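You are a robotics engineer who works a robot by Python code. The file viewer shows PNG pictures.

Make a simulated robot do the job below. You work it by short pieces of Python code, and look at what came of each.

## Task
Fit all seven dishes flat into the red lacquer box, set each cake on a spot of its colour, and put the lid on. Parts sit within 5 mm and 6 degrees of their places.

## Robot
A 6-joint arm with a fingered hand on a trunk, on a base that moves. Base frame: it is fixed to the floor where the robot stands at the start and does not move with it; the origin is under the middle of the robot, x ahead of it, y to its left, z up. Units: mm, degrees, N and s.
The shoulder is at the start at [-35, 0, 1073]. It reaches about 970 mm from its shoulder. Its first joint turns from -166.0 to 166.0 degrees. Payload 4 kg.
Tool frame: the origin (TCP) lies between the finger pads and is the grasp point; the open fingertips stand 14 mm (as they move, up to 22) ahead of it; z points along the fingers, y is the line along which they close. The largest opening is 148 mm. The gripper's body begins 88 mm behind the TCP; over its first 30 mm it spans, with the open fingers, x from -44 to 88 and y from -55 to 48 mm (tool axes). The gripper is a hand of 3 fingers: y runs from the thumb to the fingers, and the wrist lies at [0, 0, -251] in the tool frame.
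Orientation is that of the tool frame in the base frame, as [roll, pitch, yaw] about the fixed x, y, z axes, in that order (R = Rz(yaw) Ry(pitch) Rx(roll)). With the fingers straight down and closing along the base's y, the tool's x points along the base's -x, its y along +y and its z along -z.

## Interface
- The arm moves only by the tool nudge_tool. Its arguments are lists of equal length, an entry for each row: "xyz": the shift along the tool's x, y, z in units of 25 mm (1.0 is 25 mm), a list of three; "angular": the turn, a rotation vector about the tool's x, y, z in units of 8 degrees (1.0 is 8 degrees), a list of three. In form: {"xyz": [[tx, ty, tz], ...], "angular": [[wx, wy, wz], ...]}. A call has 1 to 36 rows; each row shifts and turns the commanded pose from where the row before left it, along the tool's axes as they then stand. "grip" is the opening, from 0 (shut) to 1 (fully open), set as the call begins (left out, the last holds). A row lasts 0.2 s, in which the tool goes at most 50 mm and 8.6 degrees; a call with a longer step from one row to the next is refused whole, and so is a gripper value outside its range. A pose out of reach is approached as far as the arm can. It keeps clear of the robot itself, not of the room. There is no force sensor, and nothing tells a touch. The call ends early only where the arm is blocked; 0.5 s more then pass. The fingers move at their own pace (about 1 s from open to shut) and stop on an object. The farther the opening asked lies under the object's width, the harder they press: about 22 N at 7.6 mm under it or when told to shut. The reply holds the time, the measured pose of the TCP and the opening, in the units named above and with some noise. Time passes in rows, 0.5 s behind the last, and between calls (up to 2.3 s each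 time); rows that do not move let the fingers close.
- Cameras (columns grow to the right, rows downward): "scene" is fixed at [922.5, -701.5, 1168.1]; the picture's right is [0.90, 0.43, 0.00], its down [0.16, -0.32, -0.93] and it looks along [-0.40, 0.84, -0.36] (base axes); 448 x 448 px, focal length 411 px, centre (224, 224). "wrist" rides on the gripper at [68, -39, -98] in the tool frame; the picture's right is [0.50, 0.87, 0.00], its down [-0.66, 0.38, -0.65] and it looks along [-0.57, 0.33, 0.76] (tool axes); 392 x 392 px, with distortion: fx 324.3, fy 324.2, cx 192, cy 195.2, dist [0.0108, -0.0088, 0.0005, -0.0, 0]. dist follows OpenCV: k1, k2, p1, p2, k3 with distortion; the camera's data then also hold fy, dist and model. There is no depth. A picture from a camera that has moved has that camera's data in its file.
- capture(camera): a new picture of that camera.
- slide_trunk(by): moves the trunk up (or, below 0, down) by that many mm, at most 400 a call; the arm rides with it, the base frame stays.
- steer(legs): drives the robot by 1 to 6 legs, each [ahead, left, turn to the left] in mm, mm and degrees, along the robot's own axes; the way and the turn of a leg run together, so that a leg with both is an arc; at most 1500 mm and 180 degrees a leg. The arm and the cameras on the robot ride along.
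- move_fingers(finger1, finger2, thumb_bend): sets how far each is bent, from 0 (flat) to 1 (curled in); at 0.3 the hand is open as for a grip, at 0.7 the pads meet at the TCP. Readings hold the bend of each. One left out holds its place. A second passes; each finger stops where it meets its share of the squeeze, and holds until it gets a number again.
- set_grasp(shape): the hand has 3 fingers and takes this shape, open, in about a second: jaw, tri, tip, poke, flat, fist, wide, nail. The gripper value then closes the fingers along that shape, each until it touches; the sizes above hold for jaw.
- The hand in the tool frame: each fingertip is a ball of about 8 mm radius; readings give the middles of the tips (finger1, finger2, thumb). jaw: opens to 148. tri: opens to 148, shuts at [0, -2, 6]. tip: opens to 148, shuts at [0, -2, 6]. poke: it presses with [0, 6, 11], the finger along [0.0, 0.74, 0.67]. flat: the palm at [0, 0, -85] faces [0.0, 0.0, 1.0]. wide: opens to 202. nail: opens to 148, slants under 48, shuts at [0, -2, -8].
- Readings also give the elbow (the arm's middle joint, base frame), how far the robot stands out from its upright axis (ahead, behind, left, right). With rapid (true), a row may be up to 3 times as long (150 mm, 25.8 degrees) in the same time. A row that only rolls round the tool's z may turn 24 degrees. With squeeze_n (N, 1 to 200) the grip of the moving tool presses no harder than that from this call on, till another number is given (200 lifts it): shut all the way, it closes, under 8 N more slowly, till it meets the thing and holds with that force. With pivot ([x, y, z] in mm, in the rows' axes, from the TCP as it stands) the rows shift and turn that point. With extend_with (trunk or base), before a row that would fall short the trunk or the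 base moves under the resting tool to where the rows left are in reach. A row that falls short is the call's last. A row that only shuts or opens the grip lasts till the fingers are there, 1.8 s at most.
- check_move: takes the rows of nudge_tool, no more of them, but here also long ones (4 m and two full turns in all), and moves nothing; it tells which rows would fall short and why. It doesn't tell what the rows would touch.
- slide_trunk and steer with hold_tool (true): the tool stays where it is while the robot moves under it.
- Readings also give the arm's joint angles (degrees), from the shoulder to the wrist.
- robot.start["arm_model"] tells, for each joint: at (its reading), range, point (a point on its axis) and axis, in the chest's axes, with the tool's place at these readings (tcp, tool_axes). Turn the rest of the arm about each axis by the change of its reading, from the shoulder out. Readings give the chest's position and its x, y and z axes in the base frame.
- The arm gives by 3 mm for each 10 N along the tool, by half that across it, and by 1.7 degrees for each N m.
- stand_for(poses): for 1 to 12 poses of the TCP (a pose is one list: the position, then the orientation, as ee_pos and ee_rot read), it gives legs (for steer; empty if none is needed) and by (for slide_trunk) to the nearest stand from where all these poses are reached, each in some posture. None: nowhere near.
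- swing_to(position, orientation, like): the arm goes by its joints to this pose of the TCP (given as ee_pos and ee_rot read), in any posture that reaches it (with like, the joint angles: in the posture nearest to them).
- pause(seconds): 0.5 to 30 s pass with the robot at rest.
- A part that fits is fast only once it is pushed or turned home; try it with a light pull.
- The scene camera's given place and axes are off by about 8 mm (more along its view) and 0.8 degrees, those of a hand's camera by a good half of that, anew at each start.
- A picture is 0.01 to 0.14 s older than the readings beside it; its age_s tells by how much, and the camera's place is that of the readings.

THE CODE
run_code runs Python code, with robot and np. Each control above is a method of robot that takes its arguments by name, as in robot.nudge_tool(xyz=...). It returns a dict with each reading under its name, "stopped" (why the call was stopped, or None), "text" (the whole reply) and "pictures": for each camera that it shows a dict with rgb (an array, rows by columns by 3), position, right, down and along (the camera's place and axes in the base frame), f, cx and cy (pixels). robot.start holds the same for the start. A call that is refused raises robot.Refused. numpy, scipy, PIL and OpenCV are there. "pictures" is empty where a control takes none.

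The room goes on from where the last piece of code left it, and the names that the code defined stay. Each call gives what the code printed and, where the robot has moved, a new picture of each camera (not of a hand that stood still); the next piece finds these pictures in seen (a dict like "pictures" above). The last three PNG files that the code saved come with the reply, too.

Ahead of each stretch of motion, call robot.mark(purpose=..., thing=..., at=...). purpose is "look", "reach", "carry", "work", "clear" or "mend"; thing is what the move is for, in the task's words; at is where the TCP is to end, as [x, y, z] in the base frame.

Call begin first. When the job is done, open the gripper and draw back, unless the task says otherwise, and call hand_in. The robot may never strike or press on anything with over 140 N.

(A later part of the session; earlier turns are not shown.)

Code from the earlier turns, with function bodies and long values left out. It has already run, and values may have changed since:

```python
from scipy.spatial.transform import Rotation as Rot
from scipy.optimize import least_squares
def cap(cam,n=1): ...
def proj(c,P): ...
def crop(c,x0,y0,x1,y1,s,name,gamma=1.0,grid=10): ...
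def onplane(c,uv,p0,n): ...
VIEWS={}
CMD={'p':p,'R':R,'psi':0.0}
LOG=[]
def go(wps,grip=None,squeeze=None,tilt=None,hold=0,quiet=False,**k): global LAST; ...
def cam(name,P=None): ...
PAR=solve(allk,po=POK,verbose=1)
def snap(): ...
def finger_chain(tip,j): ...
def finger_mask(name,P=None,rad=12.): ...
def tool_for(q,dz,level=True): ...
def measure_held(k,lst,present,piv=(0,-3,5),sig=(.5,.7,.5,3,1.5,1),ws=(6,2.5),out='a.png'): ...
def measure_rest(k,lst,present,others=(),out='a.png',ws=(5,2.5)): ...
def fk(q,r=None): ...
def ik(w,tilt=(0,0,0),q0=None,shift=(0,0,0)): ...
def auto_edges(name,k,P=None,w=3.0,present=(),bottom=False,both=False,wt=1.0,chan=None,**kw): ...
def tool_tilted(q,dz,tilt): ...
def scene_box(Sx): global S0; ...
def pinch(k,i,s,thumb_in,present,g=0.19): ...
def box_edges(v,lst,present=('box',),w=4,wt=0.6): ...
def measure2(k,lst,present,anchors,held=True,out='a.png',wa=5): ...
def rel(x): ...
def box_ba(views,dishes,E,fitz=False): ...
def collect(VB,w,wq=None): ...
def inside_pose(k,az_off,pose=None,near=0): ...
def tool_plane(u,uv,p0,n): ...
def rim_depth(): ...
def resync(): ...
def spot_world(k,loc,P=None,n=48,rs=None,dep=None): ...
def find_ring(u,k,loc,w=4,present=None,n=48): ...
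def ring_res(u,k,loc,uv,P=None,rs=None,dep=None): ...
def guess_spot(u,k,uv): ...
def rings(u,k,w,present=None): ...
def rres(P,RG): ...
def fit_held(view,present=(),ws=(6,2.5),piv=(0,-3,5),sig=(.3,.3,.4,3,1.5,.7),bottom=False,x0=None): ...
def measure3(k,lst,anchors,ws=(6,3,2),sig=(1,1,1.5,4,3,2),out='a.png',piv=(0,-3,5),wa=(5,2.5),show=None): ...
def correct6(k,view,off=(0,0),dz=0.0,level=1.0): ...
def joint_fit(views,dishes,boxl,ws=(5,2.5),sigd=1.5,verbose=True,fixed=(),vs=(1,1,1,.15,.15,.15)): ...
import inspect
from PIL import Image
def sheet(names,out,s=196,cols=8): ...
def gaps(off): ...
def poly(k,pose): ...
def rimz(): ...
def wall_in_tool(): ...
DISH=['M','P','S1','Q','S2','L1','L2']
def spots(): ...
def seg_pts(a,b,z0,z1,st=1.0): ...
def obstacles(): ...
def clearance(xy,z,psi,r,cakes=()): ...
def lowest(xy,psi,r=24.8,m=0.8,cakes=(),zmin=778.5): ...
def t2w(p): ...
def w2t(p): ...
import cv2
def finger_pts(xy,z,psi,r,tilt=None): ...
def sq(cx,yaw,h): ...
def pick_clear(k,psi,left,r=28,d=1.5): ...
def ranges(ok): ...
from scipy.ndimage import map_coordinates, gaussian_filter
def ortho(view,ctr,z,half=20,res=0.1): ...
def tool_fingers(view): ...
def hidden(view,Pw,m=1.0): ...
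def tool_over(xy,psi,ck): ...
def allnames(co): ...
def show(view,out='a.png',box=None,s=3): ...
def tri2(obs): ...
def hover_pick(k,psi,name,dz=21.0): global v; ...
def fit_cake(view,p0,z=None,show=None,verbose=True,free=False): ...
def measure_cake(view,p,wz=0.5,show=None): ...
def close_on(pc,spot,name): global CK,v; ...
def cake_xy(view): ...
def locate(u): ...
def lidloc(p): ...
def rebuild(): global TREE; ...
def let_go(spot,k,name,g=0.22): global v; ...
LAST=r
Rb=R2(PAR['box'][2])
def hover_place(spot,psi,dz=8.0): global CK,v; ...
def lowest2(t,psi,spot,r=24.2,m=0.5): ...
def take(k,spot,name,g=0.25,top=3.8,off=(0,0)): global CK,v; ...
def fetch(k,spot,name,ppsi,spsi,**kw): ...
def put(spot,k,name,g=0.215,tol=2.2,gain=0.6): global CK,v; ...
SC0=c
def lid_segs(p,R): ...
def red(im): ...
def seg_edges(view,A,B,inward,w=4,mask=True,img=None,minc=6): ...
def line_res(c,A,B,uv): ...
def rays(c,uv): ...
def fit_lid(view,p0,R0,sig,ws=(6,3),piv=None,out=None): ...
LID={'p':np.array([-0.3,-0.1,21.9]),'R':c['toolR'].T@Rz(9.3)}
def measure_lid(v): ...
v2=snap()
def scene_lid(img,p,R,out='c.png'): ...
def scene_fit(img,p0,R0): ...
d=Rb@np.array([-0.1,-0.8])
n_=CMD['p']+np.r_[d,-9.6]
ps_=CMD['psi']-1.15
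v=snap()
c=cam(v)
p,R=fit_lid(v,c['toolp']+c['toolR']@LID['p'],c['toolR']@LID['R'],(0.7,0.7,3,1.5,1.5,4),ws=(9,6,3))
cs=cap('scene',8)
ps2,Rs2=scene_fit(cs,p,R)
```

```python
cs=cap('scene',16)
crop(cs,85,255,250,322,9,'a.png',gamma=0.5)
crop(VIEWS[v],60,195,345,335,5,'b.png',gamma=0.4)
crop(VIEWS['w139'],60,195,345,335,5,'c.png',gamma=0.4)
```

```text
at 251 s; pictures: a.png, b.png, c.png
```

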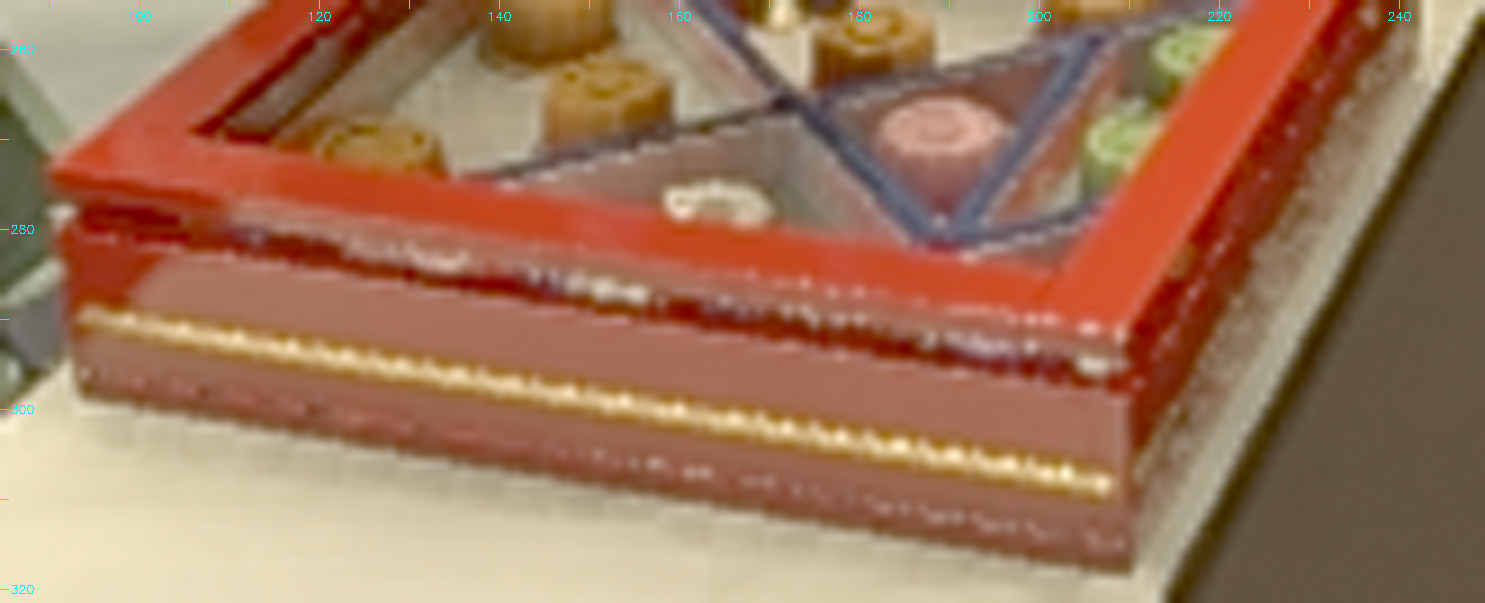

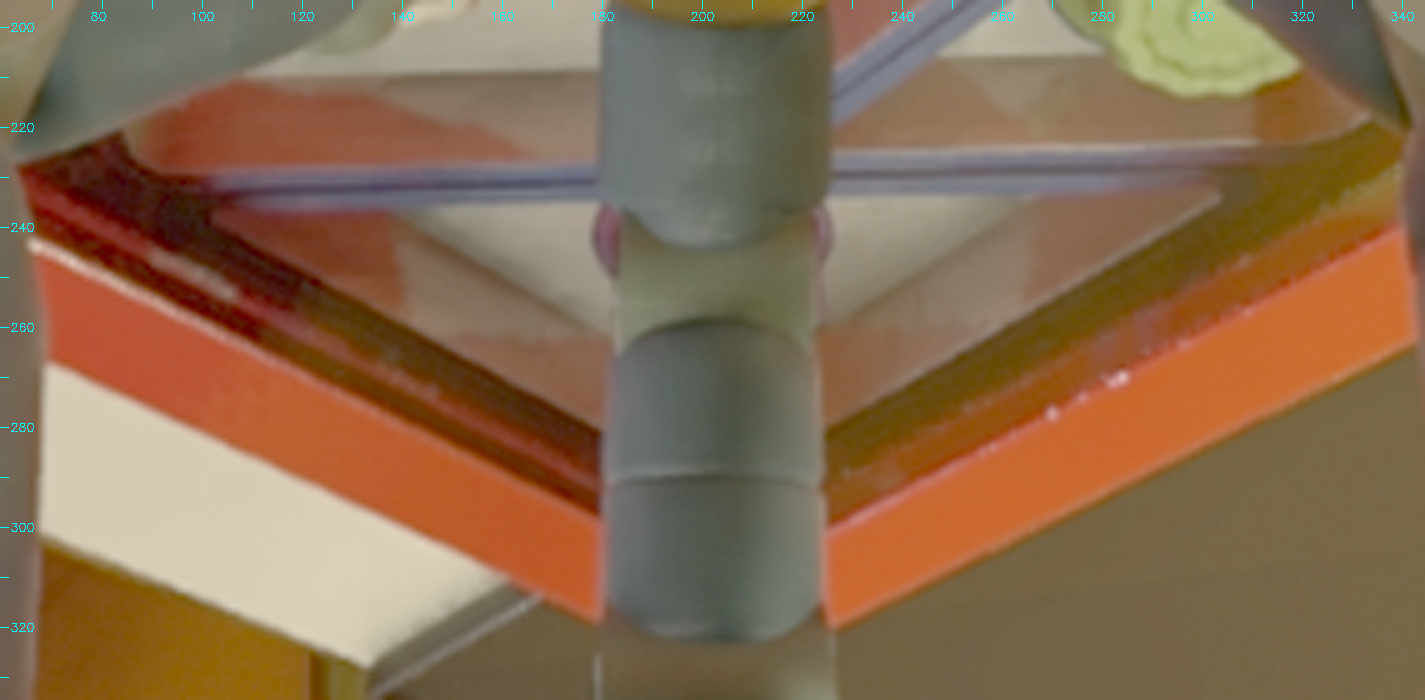

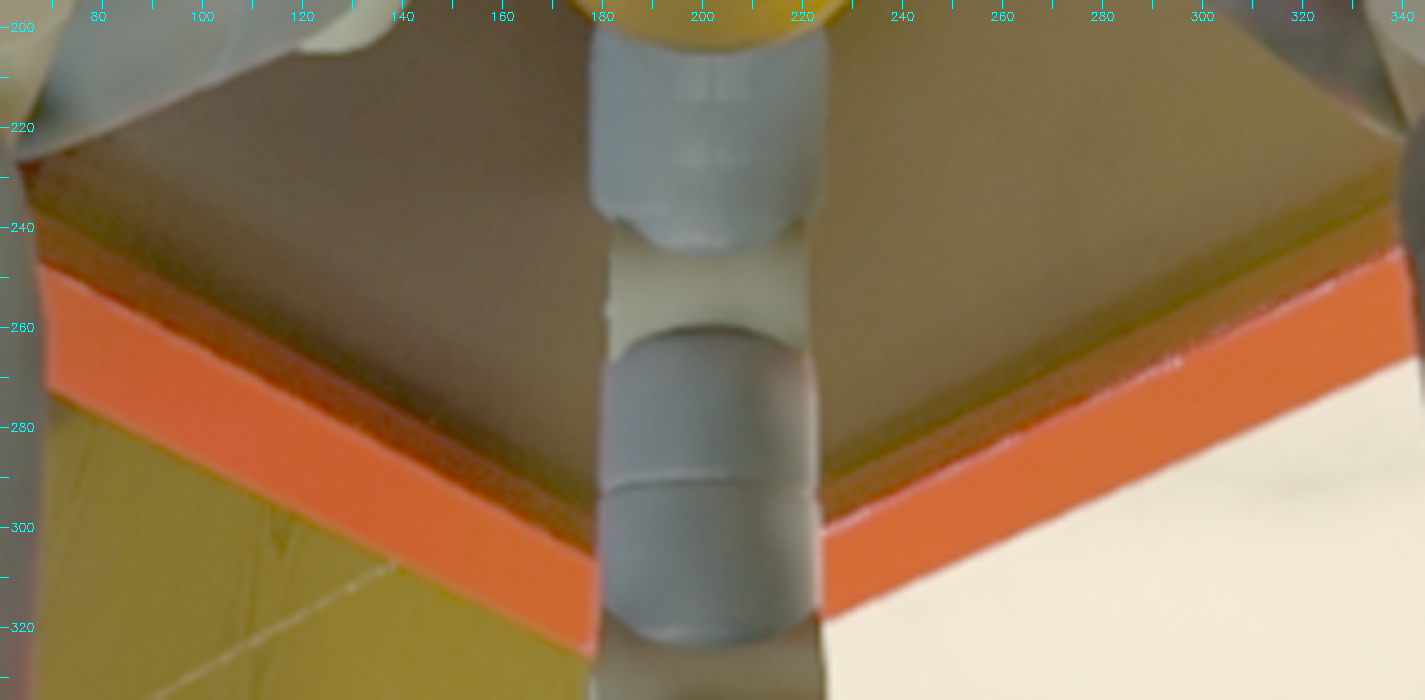

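```python
c=cam('scene'); im=np.asarray(cs['rgb'],float)
def wallview(img,side,inset=0,z0=778,z1=812,res=0.25,c=c):
    a=np.arange(-128,128,res*0.8); z=np.arange(z1,z0,-res/3)
    A,Z=np.meshgrid(a,z); h=118.24-inset
    L=np.c_[A.ravel(),np.full(A.size,-h)] if side==0 else np.c_[np.full(A.size,h),A.ravel()]
    Pw=np.c_[L@Rb.T+PAR['box'][:2],Z.ravel()]; uv=proj(c,Pw)
    o=np.stack([map_coordinates(img[...,i],[uv[:,1],uv[:,0]],order=3,mode='nearest').reshape(A.shape) for i in range(3)],-1)
    o=np.clip(255*(np.clip(o,0,255)/255)**0.5,0,255).astype(np.uint8).copy()
    for zz in range(780,812,5):
        y=int((z1-zz)/(res/3)); cv2.line(o,(0,y),(25,y),(0,255,255),1); cv2.line(o,(o.shape[1]-25,y),(o.shape[1],y),(0,255,255),1); cv2.putText(o,str(zz),(28,y+4),0,0.4,(0,255,255))
    return o
Image.fromarray(np.concatenate([wallview(im,0),wallview(np.asarray(SC0['rgb'],float),0),wallview(im,1)])).save('a.png')
crop(VIEWS['w117'],85,265,200,345,12,'b.png',gamma=0.4)
crop(VIEWS['w63'],40,170,190,290,9,'c.png',gamma=0.4)
```

```text
at 251 s; pictures: a.png, b.png, c.png
```

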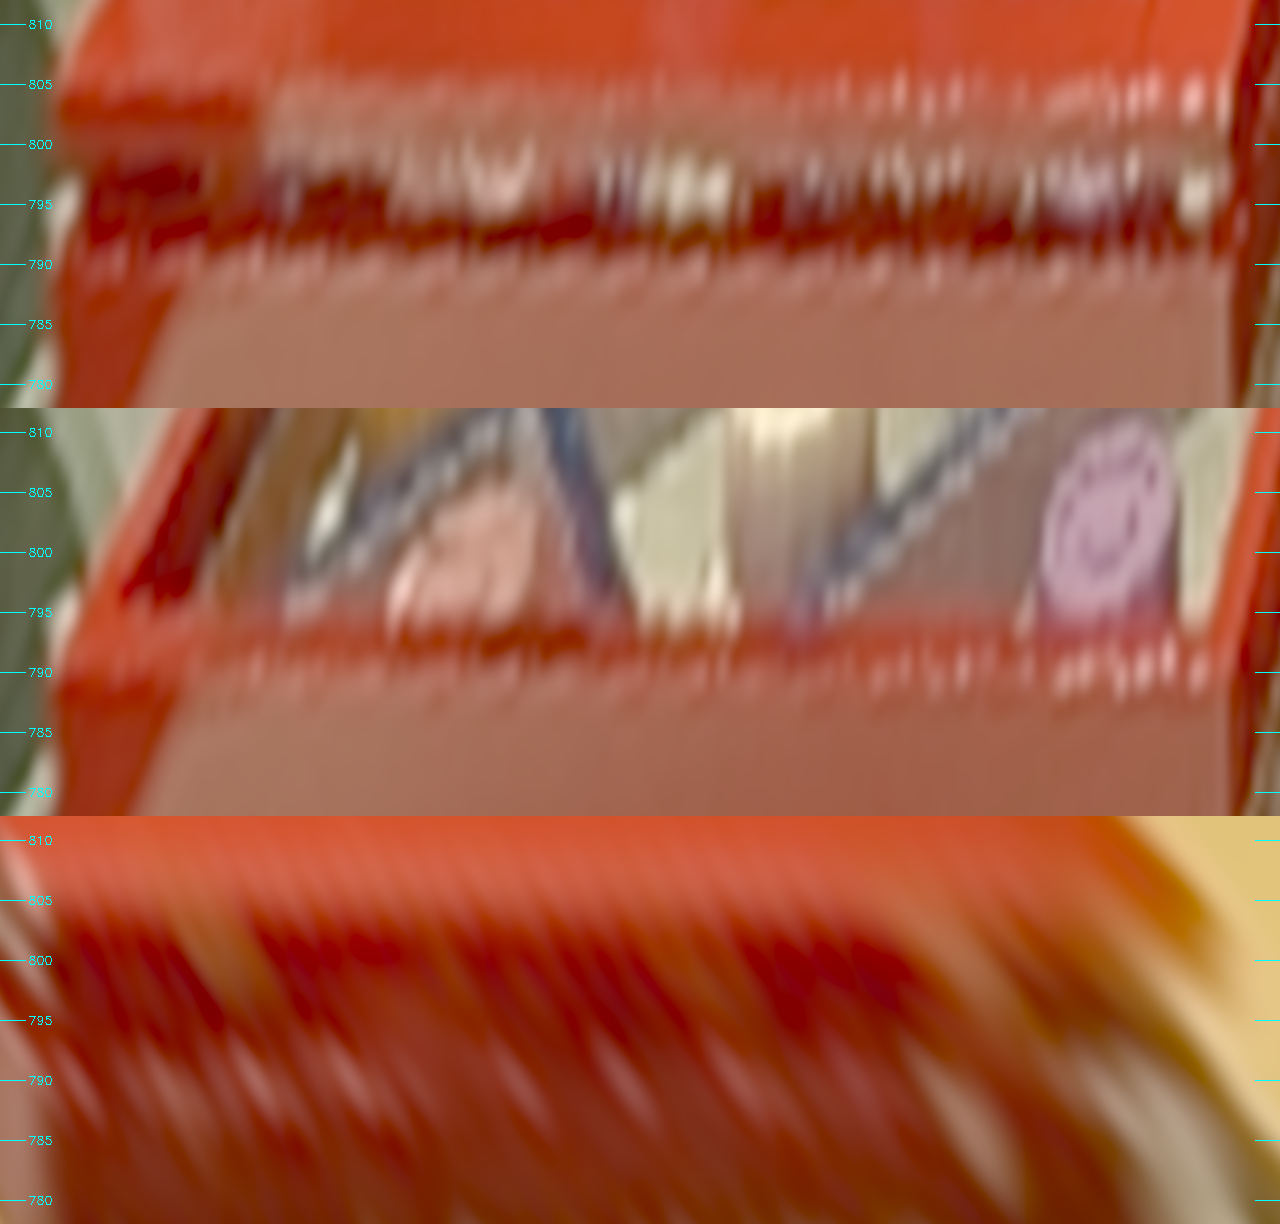

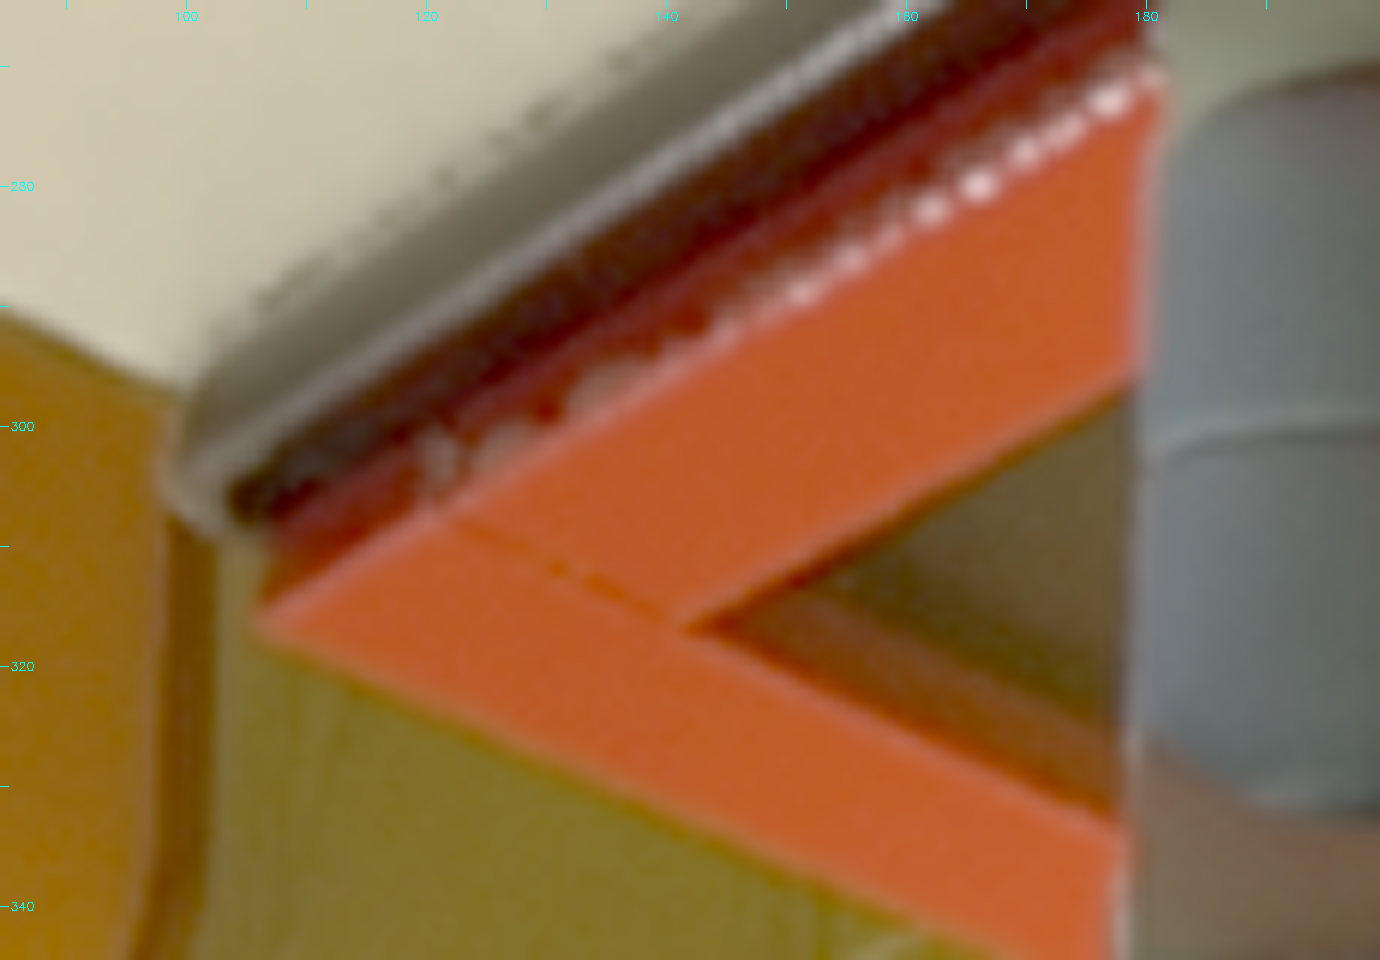

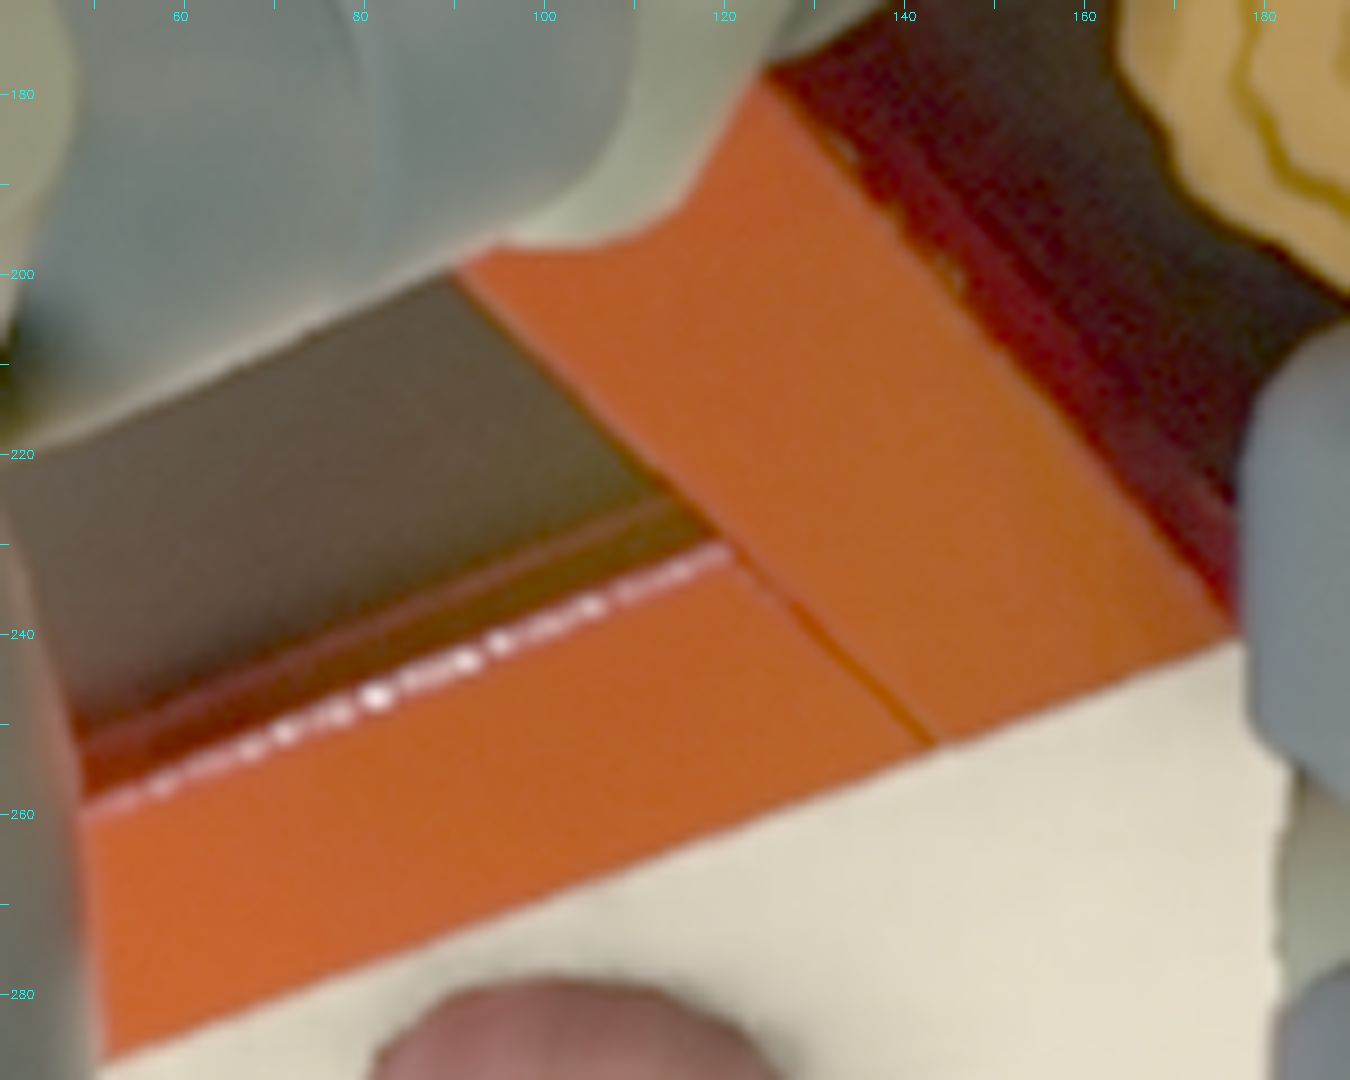

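```python
print(LAST['text']); print(CMD['p'])
for l in LOG[-4:]: print(np.round(l[0],1),l[2],l[3])
for u in ['w139','w141','w142','w143']: print(u,VIEWS[u]['tips'],VIEWS[u]['opening'],np.round(VIEWS[u]['tp'],1))
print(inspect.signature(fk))
try: print(fk(np.array(LAST['joint angles'])))
except Exception as e: print(e)
ims=[]
for u in ['w139','w141','w142','w143']:
    a=np.clip(255*(np.asarray(VIEWS[u]['rgb'],float)[105:225,130:275]/255)**0.5,0,255).astype(np.uint8)
    ims.append(cv2.resize(a,None,fx=5,fy=5,interpolation=cv2.INTER_CUBIC))
Image.fromarray(np.concatenate([np.concatenate(ims[:2],1),np.concatenate(ims[2:],1)])).save('a.png')
```

```text
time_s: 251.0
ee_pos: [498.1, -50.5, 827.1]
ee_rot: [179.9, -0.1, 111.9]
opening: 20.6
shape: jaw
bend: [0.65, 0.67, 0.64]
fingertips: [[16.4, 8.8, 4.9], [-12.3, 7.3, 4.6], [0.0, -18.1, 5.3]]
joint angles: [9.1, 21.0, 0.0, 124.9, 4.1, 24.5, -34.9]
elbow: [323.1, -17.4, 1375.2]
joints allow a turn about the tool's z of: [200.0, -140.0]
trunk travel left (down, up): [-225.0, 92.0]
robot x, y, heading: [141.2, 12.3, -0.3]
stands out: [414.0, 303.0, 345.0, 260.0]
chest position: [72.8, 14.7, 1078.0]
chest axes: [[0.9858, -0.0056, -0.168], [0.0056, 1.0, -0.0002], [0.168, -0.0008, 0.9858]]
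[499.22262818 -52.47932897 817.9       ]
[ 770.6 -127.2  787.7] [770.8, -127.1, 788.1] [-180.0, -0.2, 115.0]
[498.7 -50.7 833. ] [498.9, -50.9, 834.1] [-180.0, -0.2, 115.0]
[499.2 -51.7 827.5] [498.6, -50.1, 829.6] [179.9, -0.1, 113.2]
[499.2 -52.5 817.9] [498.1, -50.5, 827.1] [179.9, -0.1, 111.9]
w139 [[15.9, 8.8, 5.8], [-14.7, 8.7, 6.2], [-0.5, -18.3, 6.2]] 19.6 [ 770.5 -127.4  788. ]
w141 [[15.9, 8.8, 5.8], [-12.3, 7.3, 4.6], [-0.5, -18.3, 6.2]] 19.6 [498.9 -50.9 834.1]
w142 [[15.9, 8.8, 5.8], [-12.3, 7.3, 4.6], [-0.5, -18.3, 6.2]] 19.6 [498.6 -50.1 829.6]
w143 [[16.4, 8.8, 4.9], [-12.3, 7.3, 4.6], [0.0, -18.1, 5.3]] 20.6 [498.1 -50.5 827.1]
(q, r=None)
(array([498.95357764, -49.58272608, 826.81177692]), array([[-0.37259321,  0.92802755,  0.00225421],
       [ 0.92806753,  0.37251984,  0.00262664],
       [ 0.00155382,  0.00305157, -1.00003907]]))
at 251 s; pictures: a.png
```

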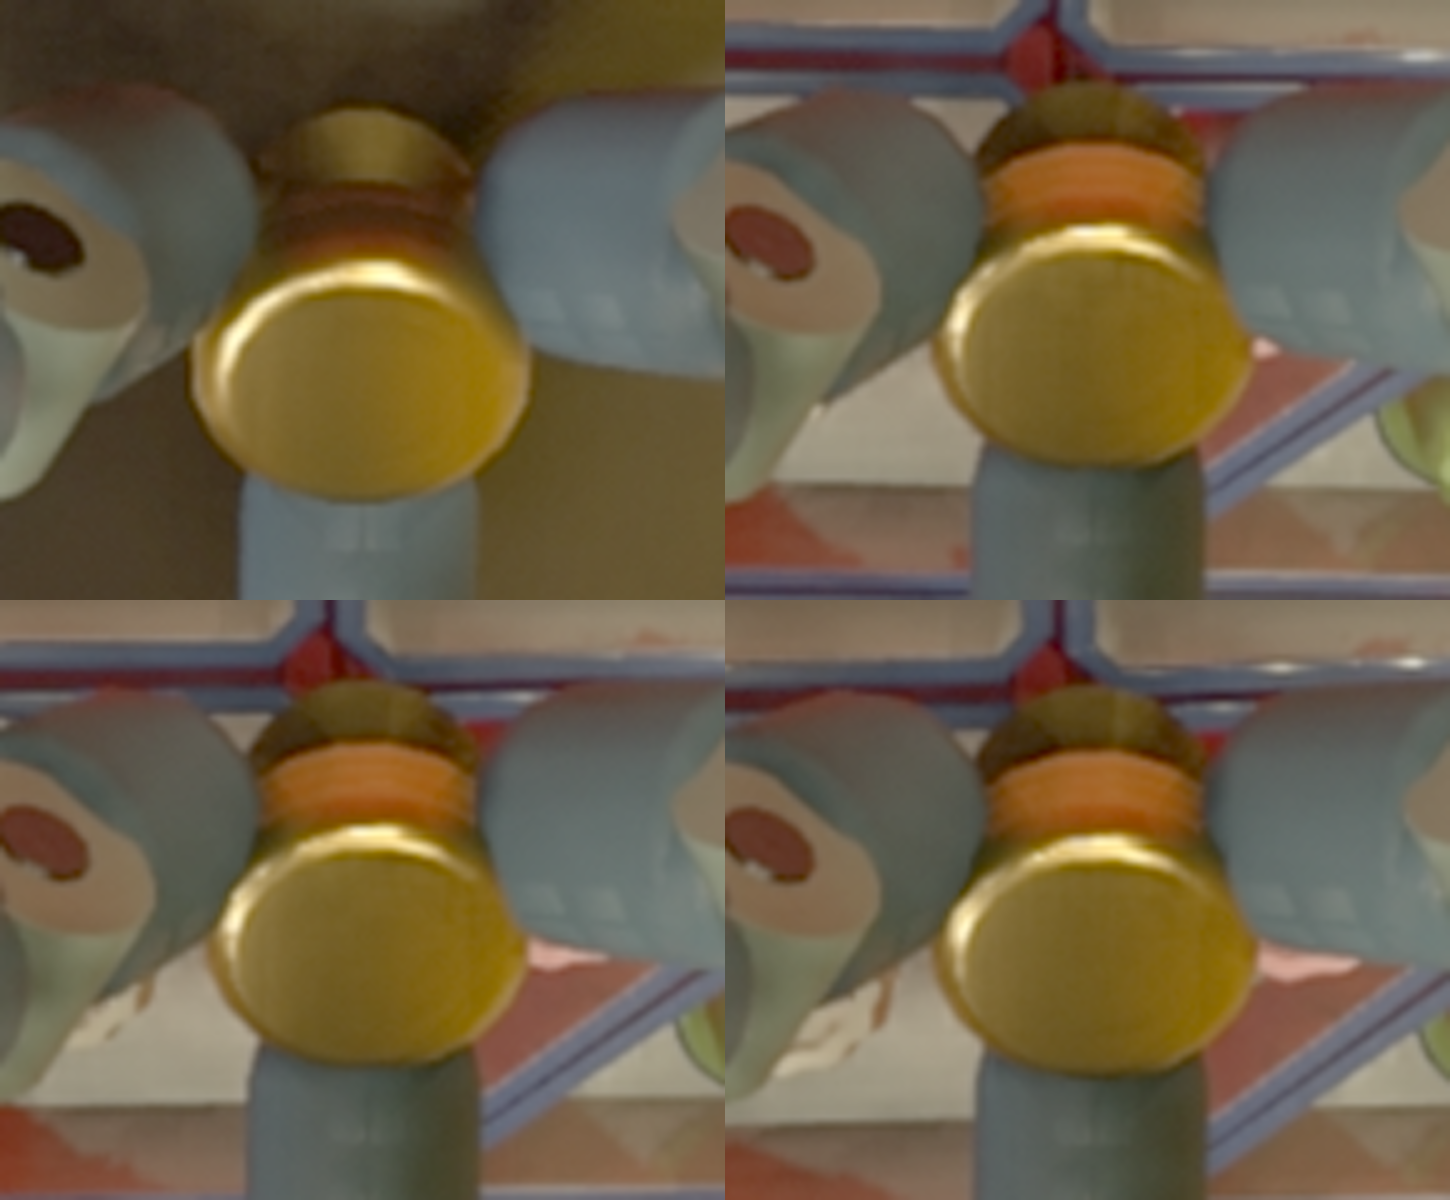

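```python
def col_edges(c,im,A,B,inward,w,fn,minc,lo=0.05,hi=0.95,step=3):
    H=im.shape[0]; F=fn(im); n=int(np.linalg.norm(B-A)/step); out=[]
    for P_ in A+(B-A)*np.linspace(lo,hi,n)[:,None]:
        u=proj(c,np.array([P_,P_+(B-A)/np.linalg.norm(B-A),P_+inward])); t=u[1]-u[0]; t/=np.linalg.norm(t); nn=np.array([-t[1],t[0]]); nn*=np.sign(nn@(u[2]-u[0]))
        s=np.arange(-w,w+0.01,0.05); I=np.mean([map_coordinates(F,(u[0]+k_*t+s[:,None]*nn).T[::-1],order=3,mode='nearest') for k_ in (-2,-1,0,1,2)],0)
        G=np.gradient(I)*20; j=np.argmax(G)
        if 0<j<len(s)-1 and G[j]>minc: out.append(u[0]+s[j]*nn)
    return np.array(out).reshape(-1,2)
c=cam('scene'); im=np.asarray(cs['rgb'],float); im0=np.asarray(SC0['rgb'],float)
# left (far) outer edge of lid and of box against the board: height of each
neg=lambda im: -(im[...,1])
def edge_z(im,side,zguess,lo,hi,fn=neg,h=118.24,w=2.5):
    V=sq(PAR['box'][:2],PAR['box'][2],h); A=np.r_[V[side],zguess]; B=np.r_[V[(side+1)%4],zguess]
    inward=np.r_[PAR['box'][:2],zguess]-(A+B)/2; inward/=np.linalg.norm(inward)
    uv=col_edges(c,im,A,B,inward,w,fn,8,lo,hi)
    P_=np.array([np.ravel(onplane(c,u,A,inward)) for u in uv]); s=(P_[:,:2]-PAR['box'][:2])@((B-A)[:2]/np.linalg.norm(B-A))
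    k=np.polyfit(s,P_[:,2],1); r=P_[:,2]-np.polyval(k,s); g=abs(r)<1.5*r.std()+0.05; k=np.polyfit(s[g],P_[g,2],1)
    return len(uv),'s',round(s.min()),round(s.max()),'z at ends',np.round(np.polyval(k,[s.min(),s.max()]),2),'sd',round(r[g].std(),2)
print('box left',edge_z(im0,2,790.2,0.03,0.55)); print('lid left',edge_z(im,2,803,0.03,0.5))
print('box near',edge_z(im0,3,790.2,0.05,0.95,fn=red)); print('lid near',edge_z(im,3,803,0.05,0.95,fn=red))
print('lid right top',edge_z(im,0,804,0.2,0.95,fn=red,w=1.5))
print('lid far top',edge_z(im,1,804,0.05,0.9,fn=red,w=2)); print('box far top',edge_z(im0,1,790.2,0.05,0.9,fn=red,w=2))
crop(cs,82,262,112,304,28,'a.png',gamma=0.55,grid=5)
crop(cs,222,228,252,270,28,'b.png',gamma=0.55,grid=5)
crop(cs,192,278,222,320,28,'c.png',gamma=0.55,grid=5)
V=sq(PAR['box'][:2],PAR['box'][2],118.24)
for i in range(4): print(i,np.round(proj(c,np.array([np.r_[V[i],z] for z in (790.2,796,800,804)])),1).tolist())
```

```text
box left (78, 's', -111, 13, 'z at ends', array([791.3 , 787.94]), 'sd', np.float64(1.54))
lid left (78, 's', -111, 0, 'z at ends', array([803.6 , 804.24]), 'sd', np.float64(0.2))
box near (78, 's', -105, 106, 'z at ends', array([791.78, 789.86]), 'sd', np.float64(0.22))
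lid near (78, 's', -106, 107, 'z at ends', array([804.37, 803.94]), 'sd', np.float64(0.19))
lid right top (78, 's', -71, 107, 'z at ends', array([804.64, 804.67]), 'sd', np.float64(0.27))
lid far top (78, 's', -104, 98, 'z at ends', array([804.87, 802.28]), 'sd', np.float64(1.77))
box far top (78, 's', -101, 93, 'z at ends', array([785.98, 787.74]), 'sd', np.float64(0.76))
0 [[90.4, 280.1], [90.0, 277.3], [89.8, 275.4], [89.5, 273.5]]
1 [[210.0, 298.5], [209.9, 295.6], [209.9, 293.6], [209.9, 291.5]]
2 [[242.6, 244.9], [242.6, 242.5], [242.7, 240.9], [242.7, 239.2]]
3 [[146.7, 233.8], [146.5, 231.5], [146.4, 230.0], [146.3, 228.4]]
at 251 s; pictures: a.png, b.png, c.png
```

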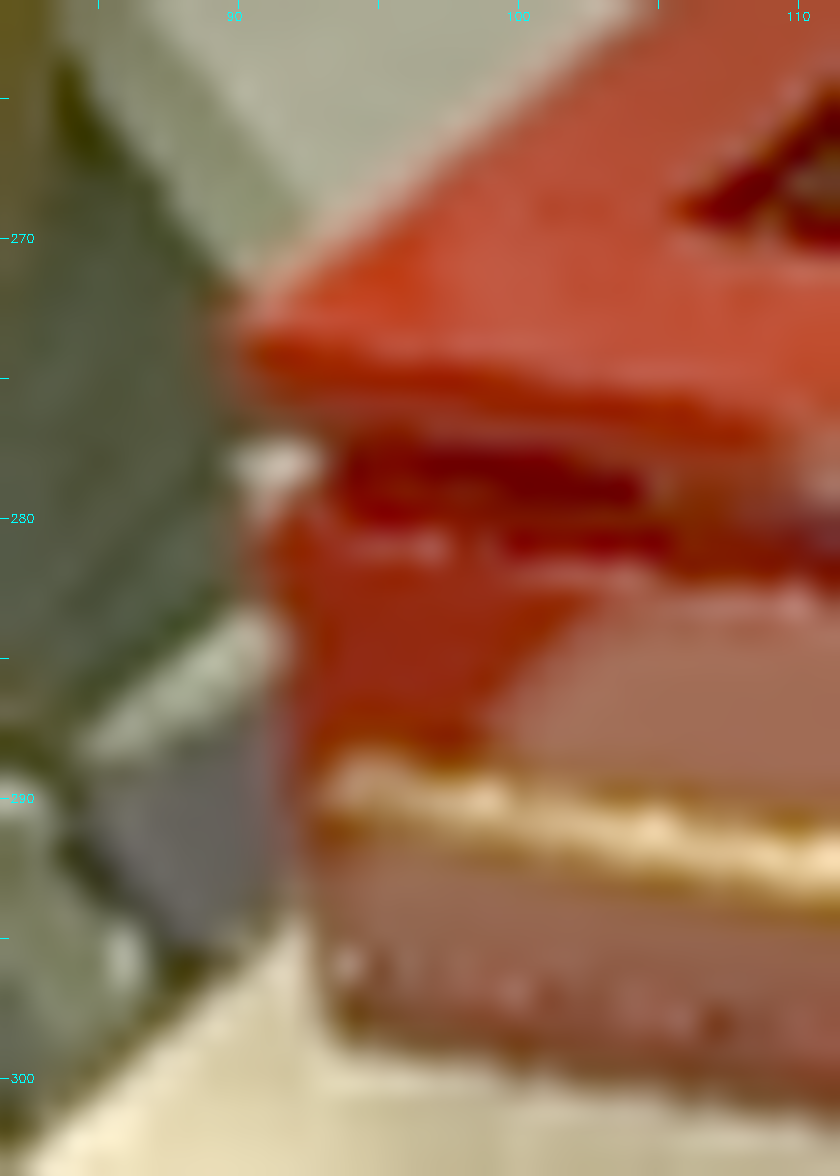

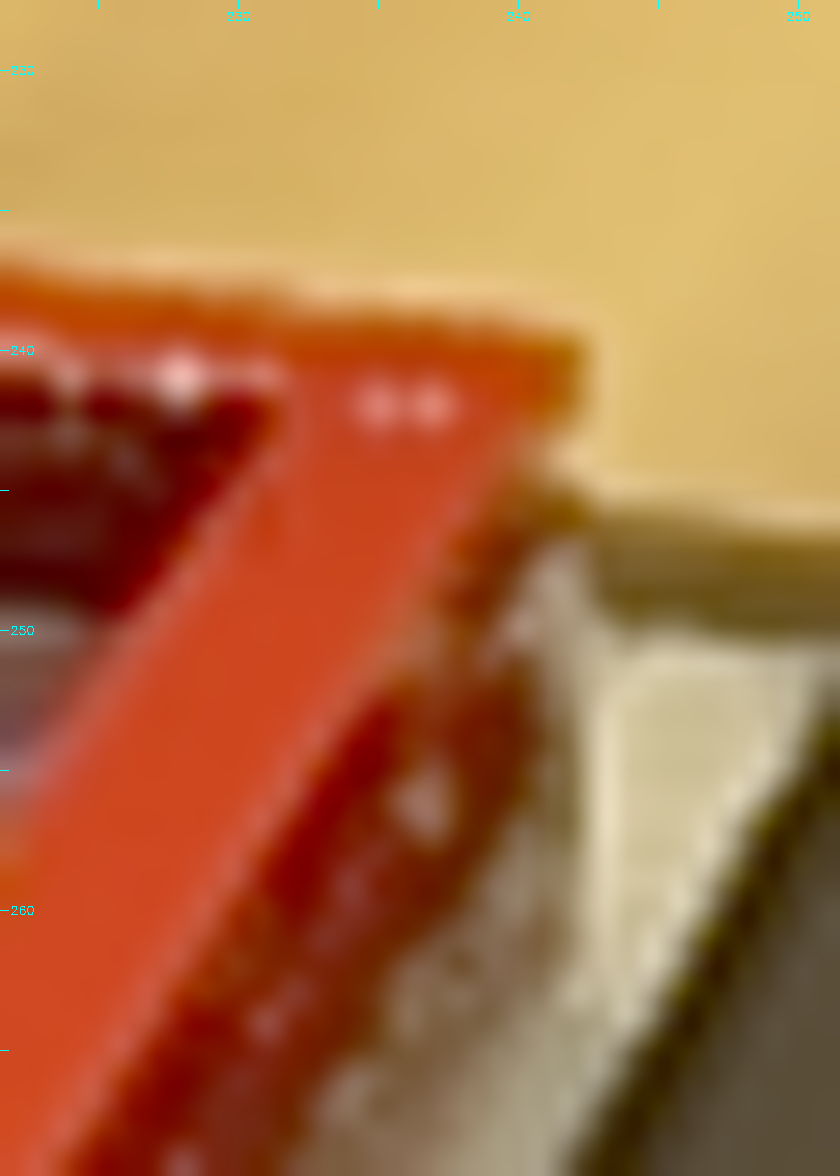

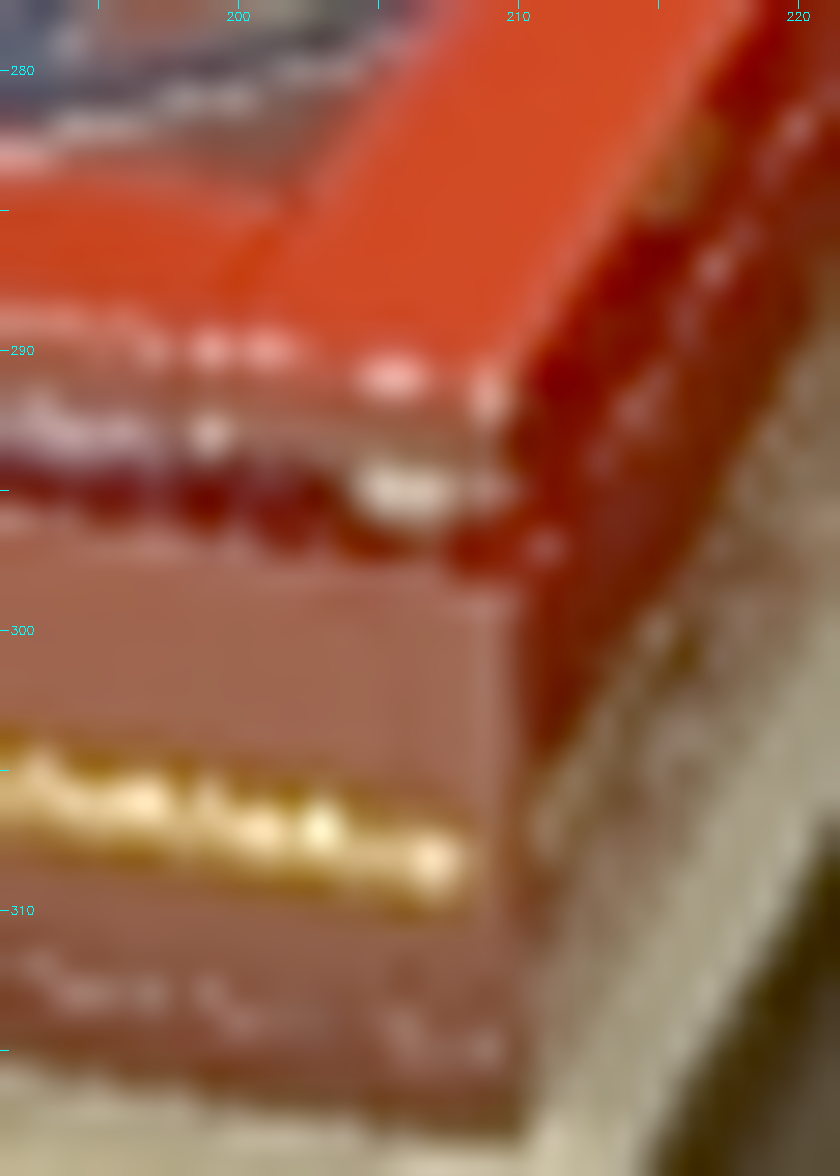

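```python
robot.mark(purpose='work',thing='lid',at=[498.6,-50.8,817.0])
n_=CMD['p']+np.array([-0.3,0.9,-7.0])
go([(n_[0],n_[1],n_[2],CMD['psi'])],vmax=2.5,acc=1)
print(LAST['fingertips'])
v=snap(); cs=cap('scene',12); im=np.asarray(cs['rgb'],float); c=cam('scene')
Image.fromarray(np.concatenate([wallview(im,0),wallview(im,1)])).save('a.png')
crop(cs,85,215,255,325,8,'b.png',gamma=0.6)
```

```text
t 251.9 rows 3 stopped None pos [499.1 -52.  824.7] err [ 0.2 -0.4 13.8] rot err [ 0.24 -0.33  0.17] open 23.3 q [9.1, 21.3, 0.0, 124.9, 4.2, 24.2, -35.1]
[[16.1, 9.9, 5.8], [-12.0, 8.1, 3.8], [0.0, -18.1, 5.3]]
view w144
at 252 s; pictures: scene, wrist, a.png, b.png
```

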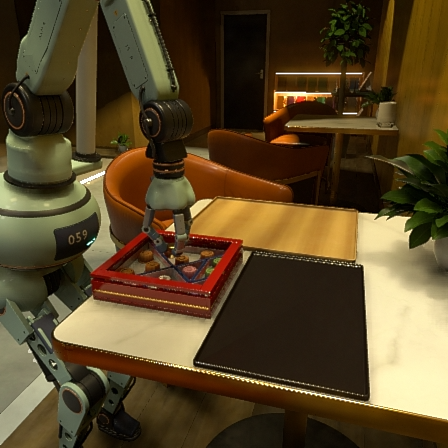

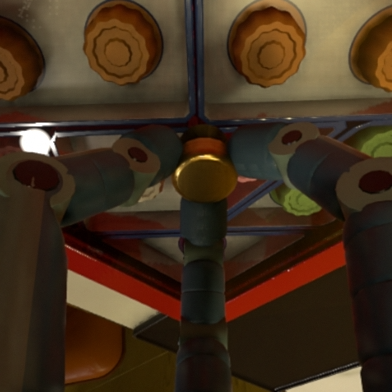

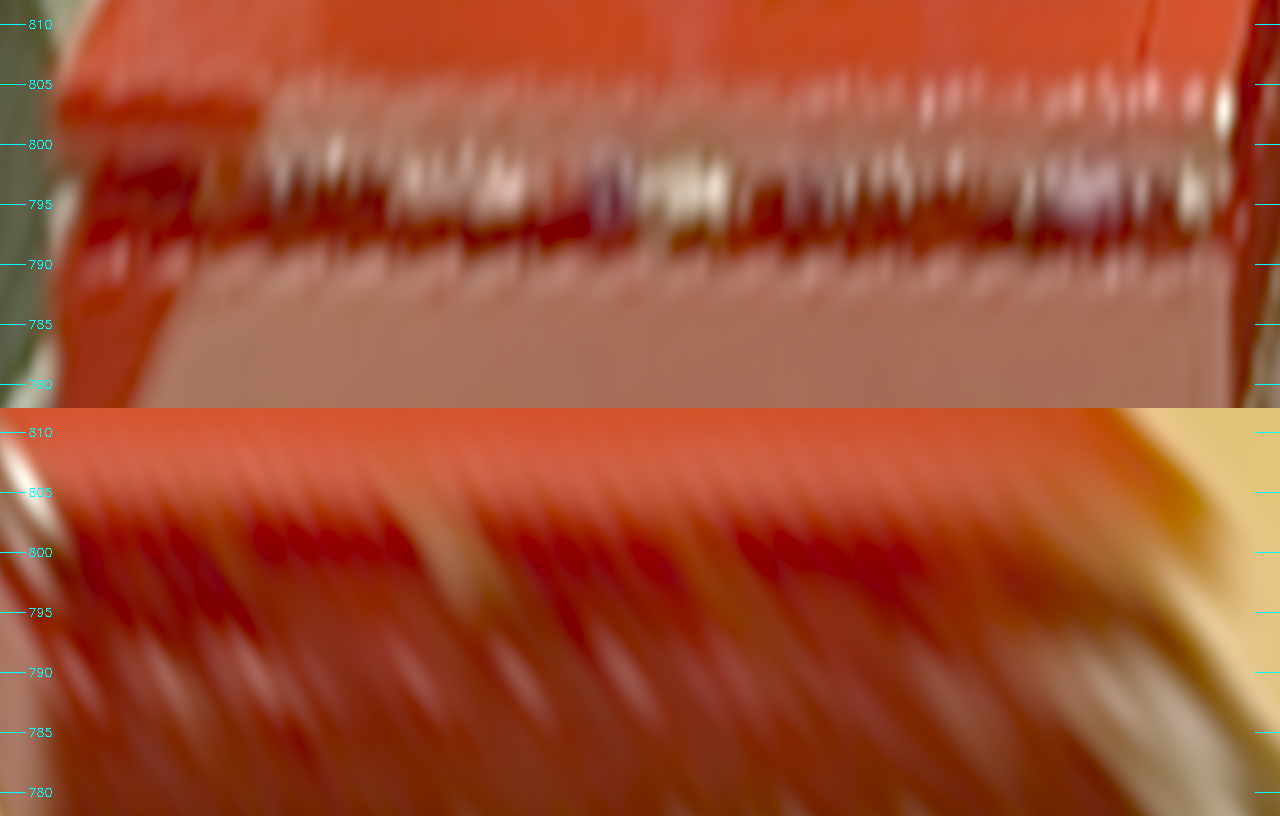

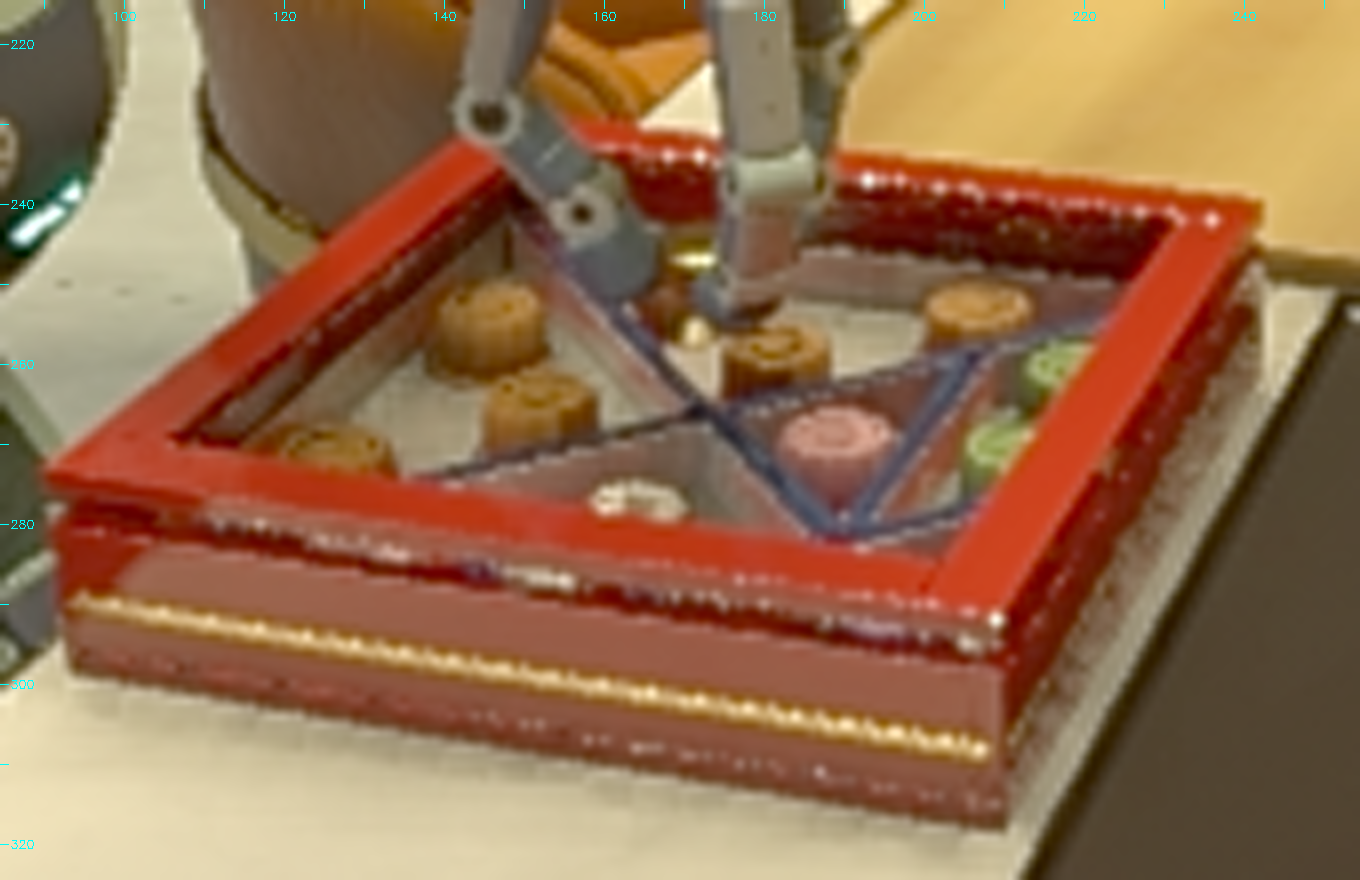

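```python
def wallprof(img,a0,a1,side=0,z=np.arange(784,810,0.5)):
    c=cam('scene'); a=np.arange(a0,a1,0.5); A,Z=np.meshgrid(a,z); h=118.24
    L=np.c_[A.ravel(),np.full(A.size,-h)]
    uv=proj(c,np.c_[L@Rb.T+PAR['box'][:2],Z.ravel()])
    o=np.stack([map_coordinates(img[...,i],[uv[:,1],uv[:,0]],order=1).reshape(A.shape) for i in range(3)],-1)
    return z,o.mean(1)
import matplotlib
matplotlib.use('Agg')
```

```text
Traceback (most recent call last):
  File "code163", line 7, in <module>
    import matplotlib
ModuleNotFoundError: No module named 'matplotlib'
at 252 s; pictures: none, as the robot has not moved
```

```python
def wallprof(img,a0,a1,z=np.arange(786,808,1.0)):
    c=cam('scene'); a=np.arange(a0,a1,0.5); A,Z=np.meshgrid(a,z); h=118.24
    L=np.c_[A.ravel(),np.full(A.size,-h)]
    uv=proj(c,np.c_[L@Rb.T+PAR['box'][:2],Z.ravel()])
    o=np.stack([map_coordinates(img[...,i],[uv[:,1],uv[:,0]],order=1).reshape(A.shape) for i in range(3)],-1)
    return z,o.mean(1)
np.set_printoptions(linewidth=220)
print('z      ',np.arange(786,808))
for nm,a0,a1 in [('cream',2,12),('pink',-45,-25),('mauve',48,72),('grey',-66,-52),('cakeside',22,30),('purple',84,98),('corner',109,113)]:
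    for lab,I in (('lid',im),('ref',im0)):
        z,o=wallprof(I,a0,a1); print(nm,lab,'G',o[:,1].round().astype(int))
    z,o=wallprof(im,a0,a1); print(nm,'lid R',o[:,0].round().astype(int))
```

```text
z       [786 787 788 789 790 791 792 793 794 795 796 797 798 799 800 801 802 803 804 805 806 807]
cream lid G [ 48  49  51  52  43  29  29  39  62  94 114 111  89  65  52  47  45  45  41  34  30  27]
cream ref G [ 42  42  42  42  36  28  29  41  70 107 135 150 151 149 149 148 148 148 146 144 140 139]
cream lid R [113 114 116 115 103  84  77  80  97 125 145 144 128 111 106 110 118 128 134 138 142 146]
pink lid G [51 51 52 54 45 23 11 13 27 53 75 79 75 65 54 49 47 47 45 36 26 21]
pink ref G [48 48 48 48 41 27 18 22 36 62 87 97 98 95 90 86 87 88 79 66 61 56]
pink lid R [114 114 116 118 107  83  68  68  80 104 126 131 129 121 114 115 120 128 136 137 136 138]
mauve lid G [47 48 51 51 39 20  9  5  7 14 26 43 56 54 48 45 45 48 48 40 30 25]
mauve ref G [36 35 36 40 43 38 30 29 32 38 42 45 47 51 54 53 54 58 55 62 77 80]
mauve lid R [111 113 116 115 103  83  70  63  62  66  77  95 111 113 112 115 123 136 146 148 147 149]
grey lid G [55 55 57 57 48 29 12  5  3  5 11 25 47 65 65 58 53 51 48 41 31 24]
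grey ref G [54 53 52 51 45 34 25 26 31 40 50 53 53 60 69 68 76 86 75 65 57 48]
grey lid R [115 117 120 122 114  93  75  65  59  56  59  72  94 115 120 119 122 128 135 137 136 136]
cakeside lid G [48 49 50 48 40 22  7  4  3  8 14 28 44 50 50 47 45 43 39 32 25 23]
cakeside ref G [ 40  40  40  38  34  26  19  22  27  39  50  55  59  64  68  72  76  80  84  92 101 114]
cakeside lid R [113 115 118 116 107  88  71  65  61  63  68  82 100 109 113 117 122 130 138 141 144 147]
purple lid G [48 50 53 52 38 19  9 12 25 45 66 73 63 51 45 42 45 55 59 49 35 28]
purple ref G [36 36 41 55 65 55 39 36 43 59 81 95 92 85 86 90 93 94 94 93 85 76]
purple lid R [113 114 117 116 100  79  65  64  72  90 111 120 115 108 108 113 125 146 162 163 160 160]
corner lid G [ 49  49  49  50  49  32  19  36  58  94 122  99  75  59  46  44  46  66  77  57  39  32]
corner ref G [ 36  35  36  50  63  49  37  55  77 110 140 139 138 141 142 139 135 132 129 128 128 127]
corner lid R [109 109 110 112 111  91  74  85 100 132 156 136 115 106 101 110 123 157 184 177 172 173]
at 252 s; pictures: none, as the robot has not moved
```

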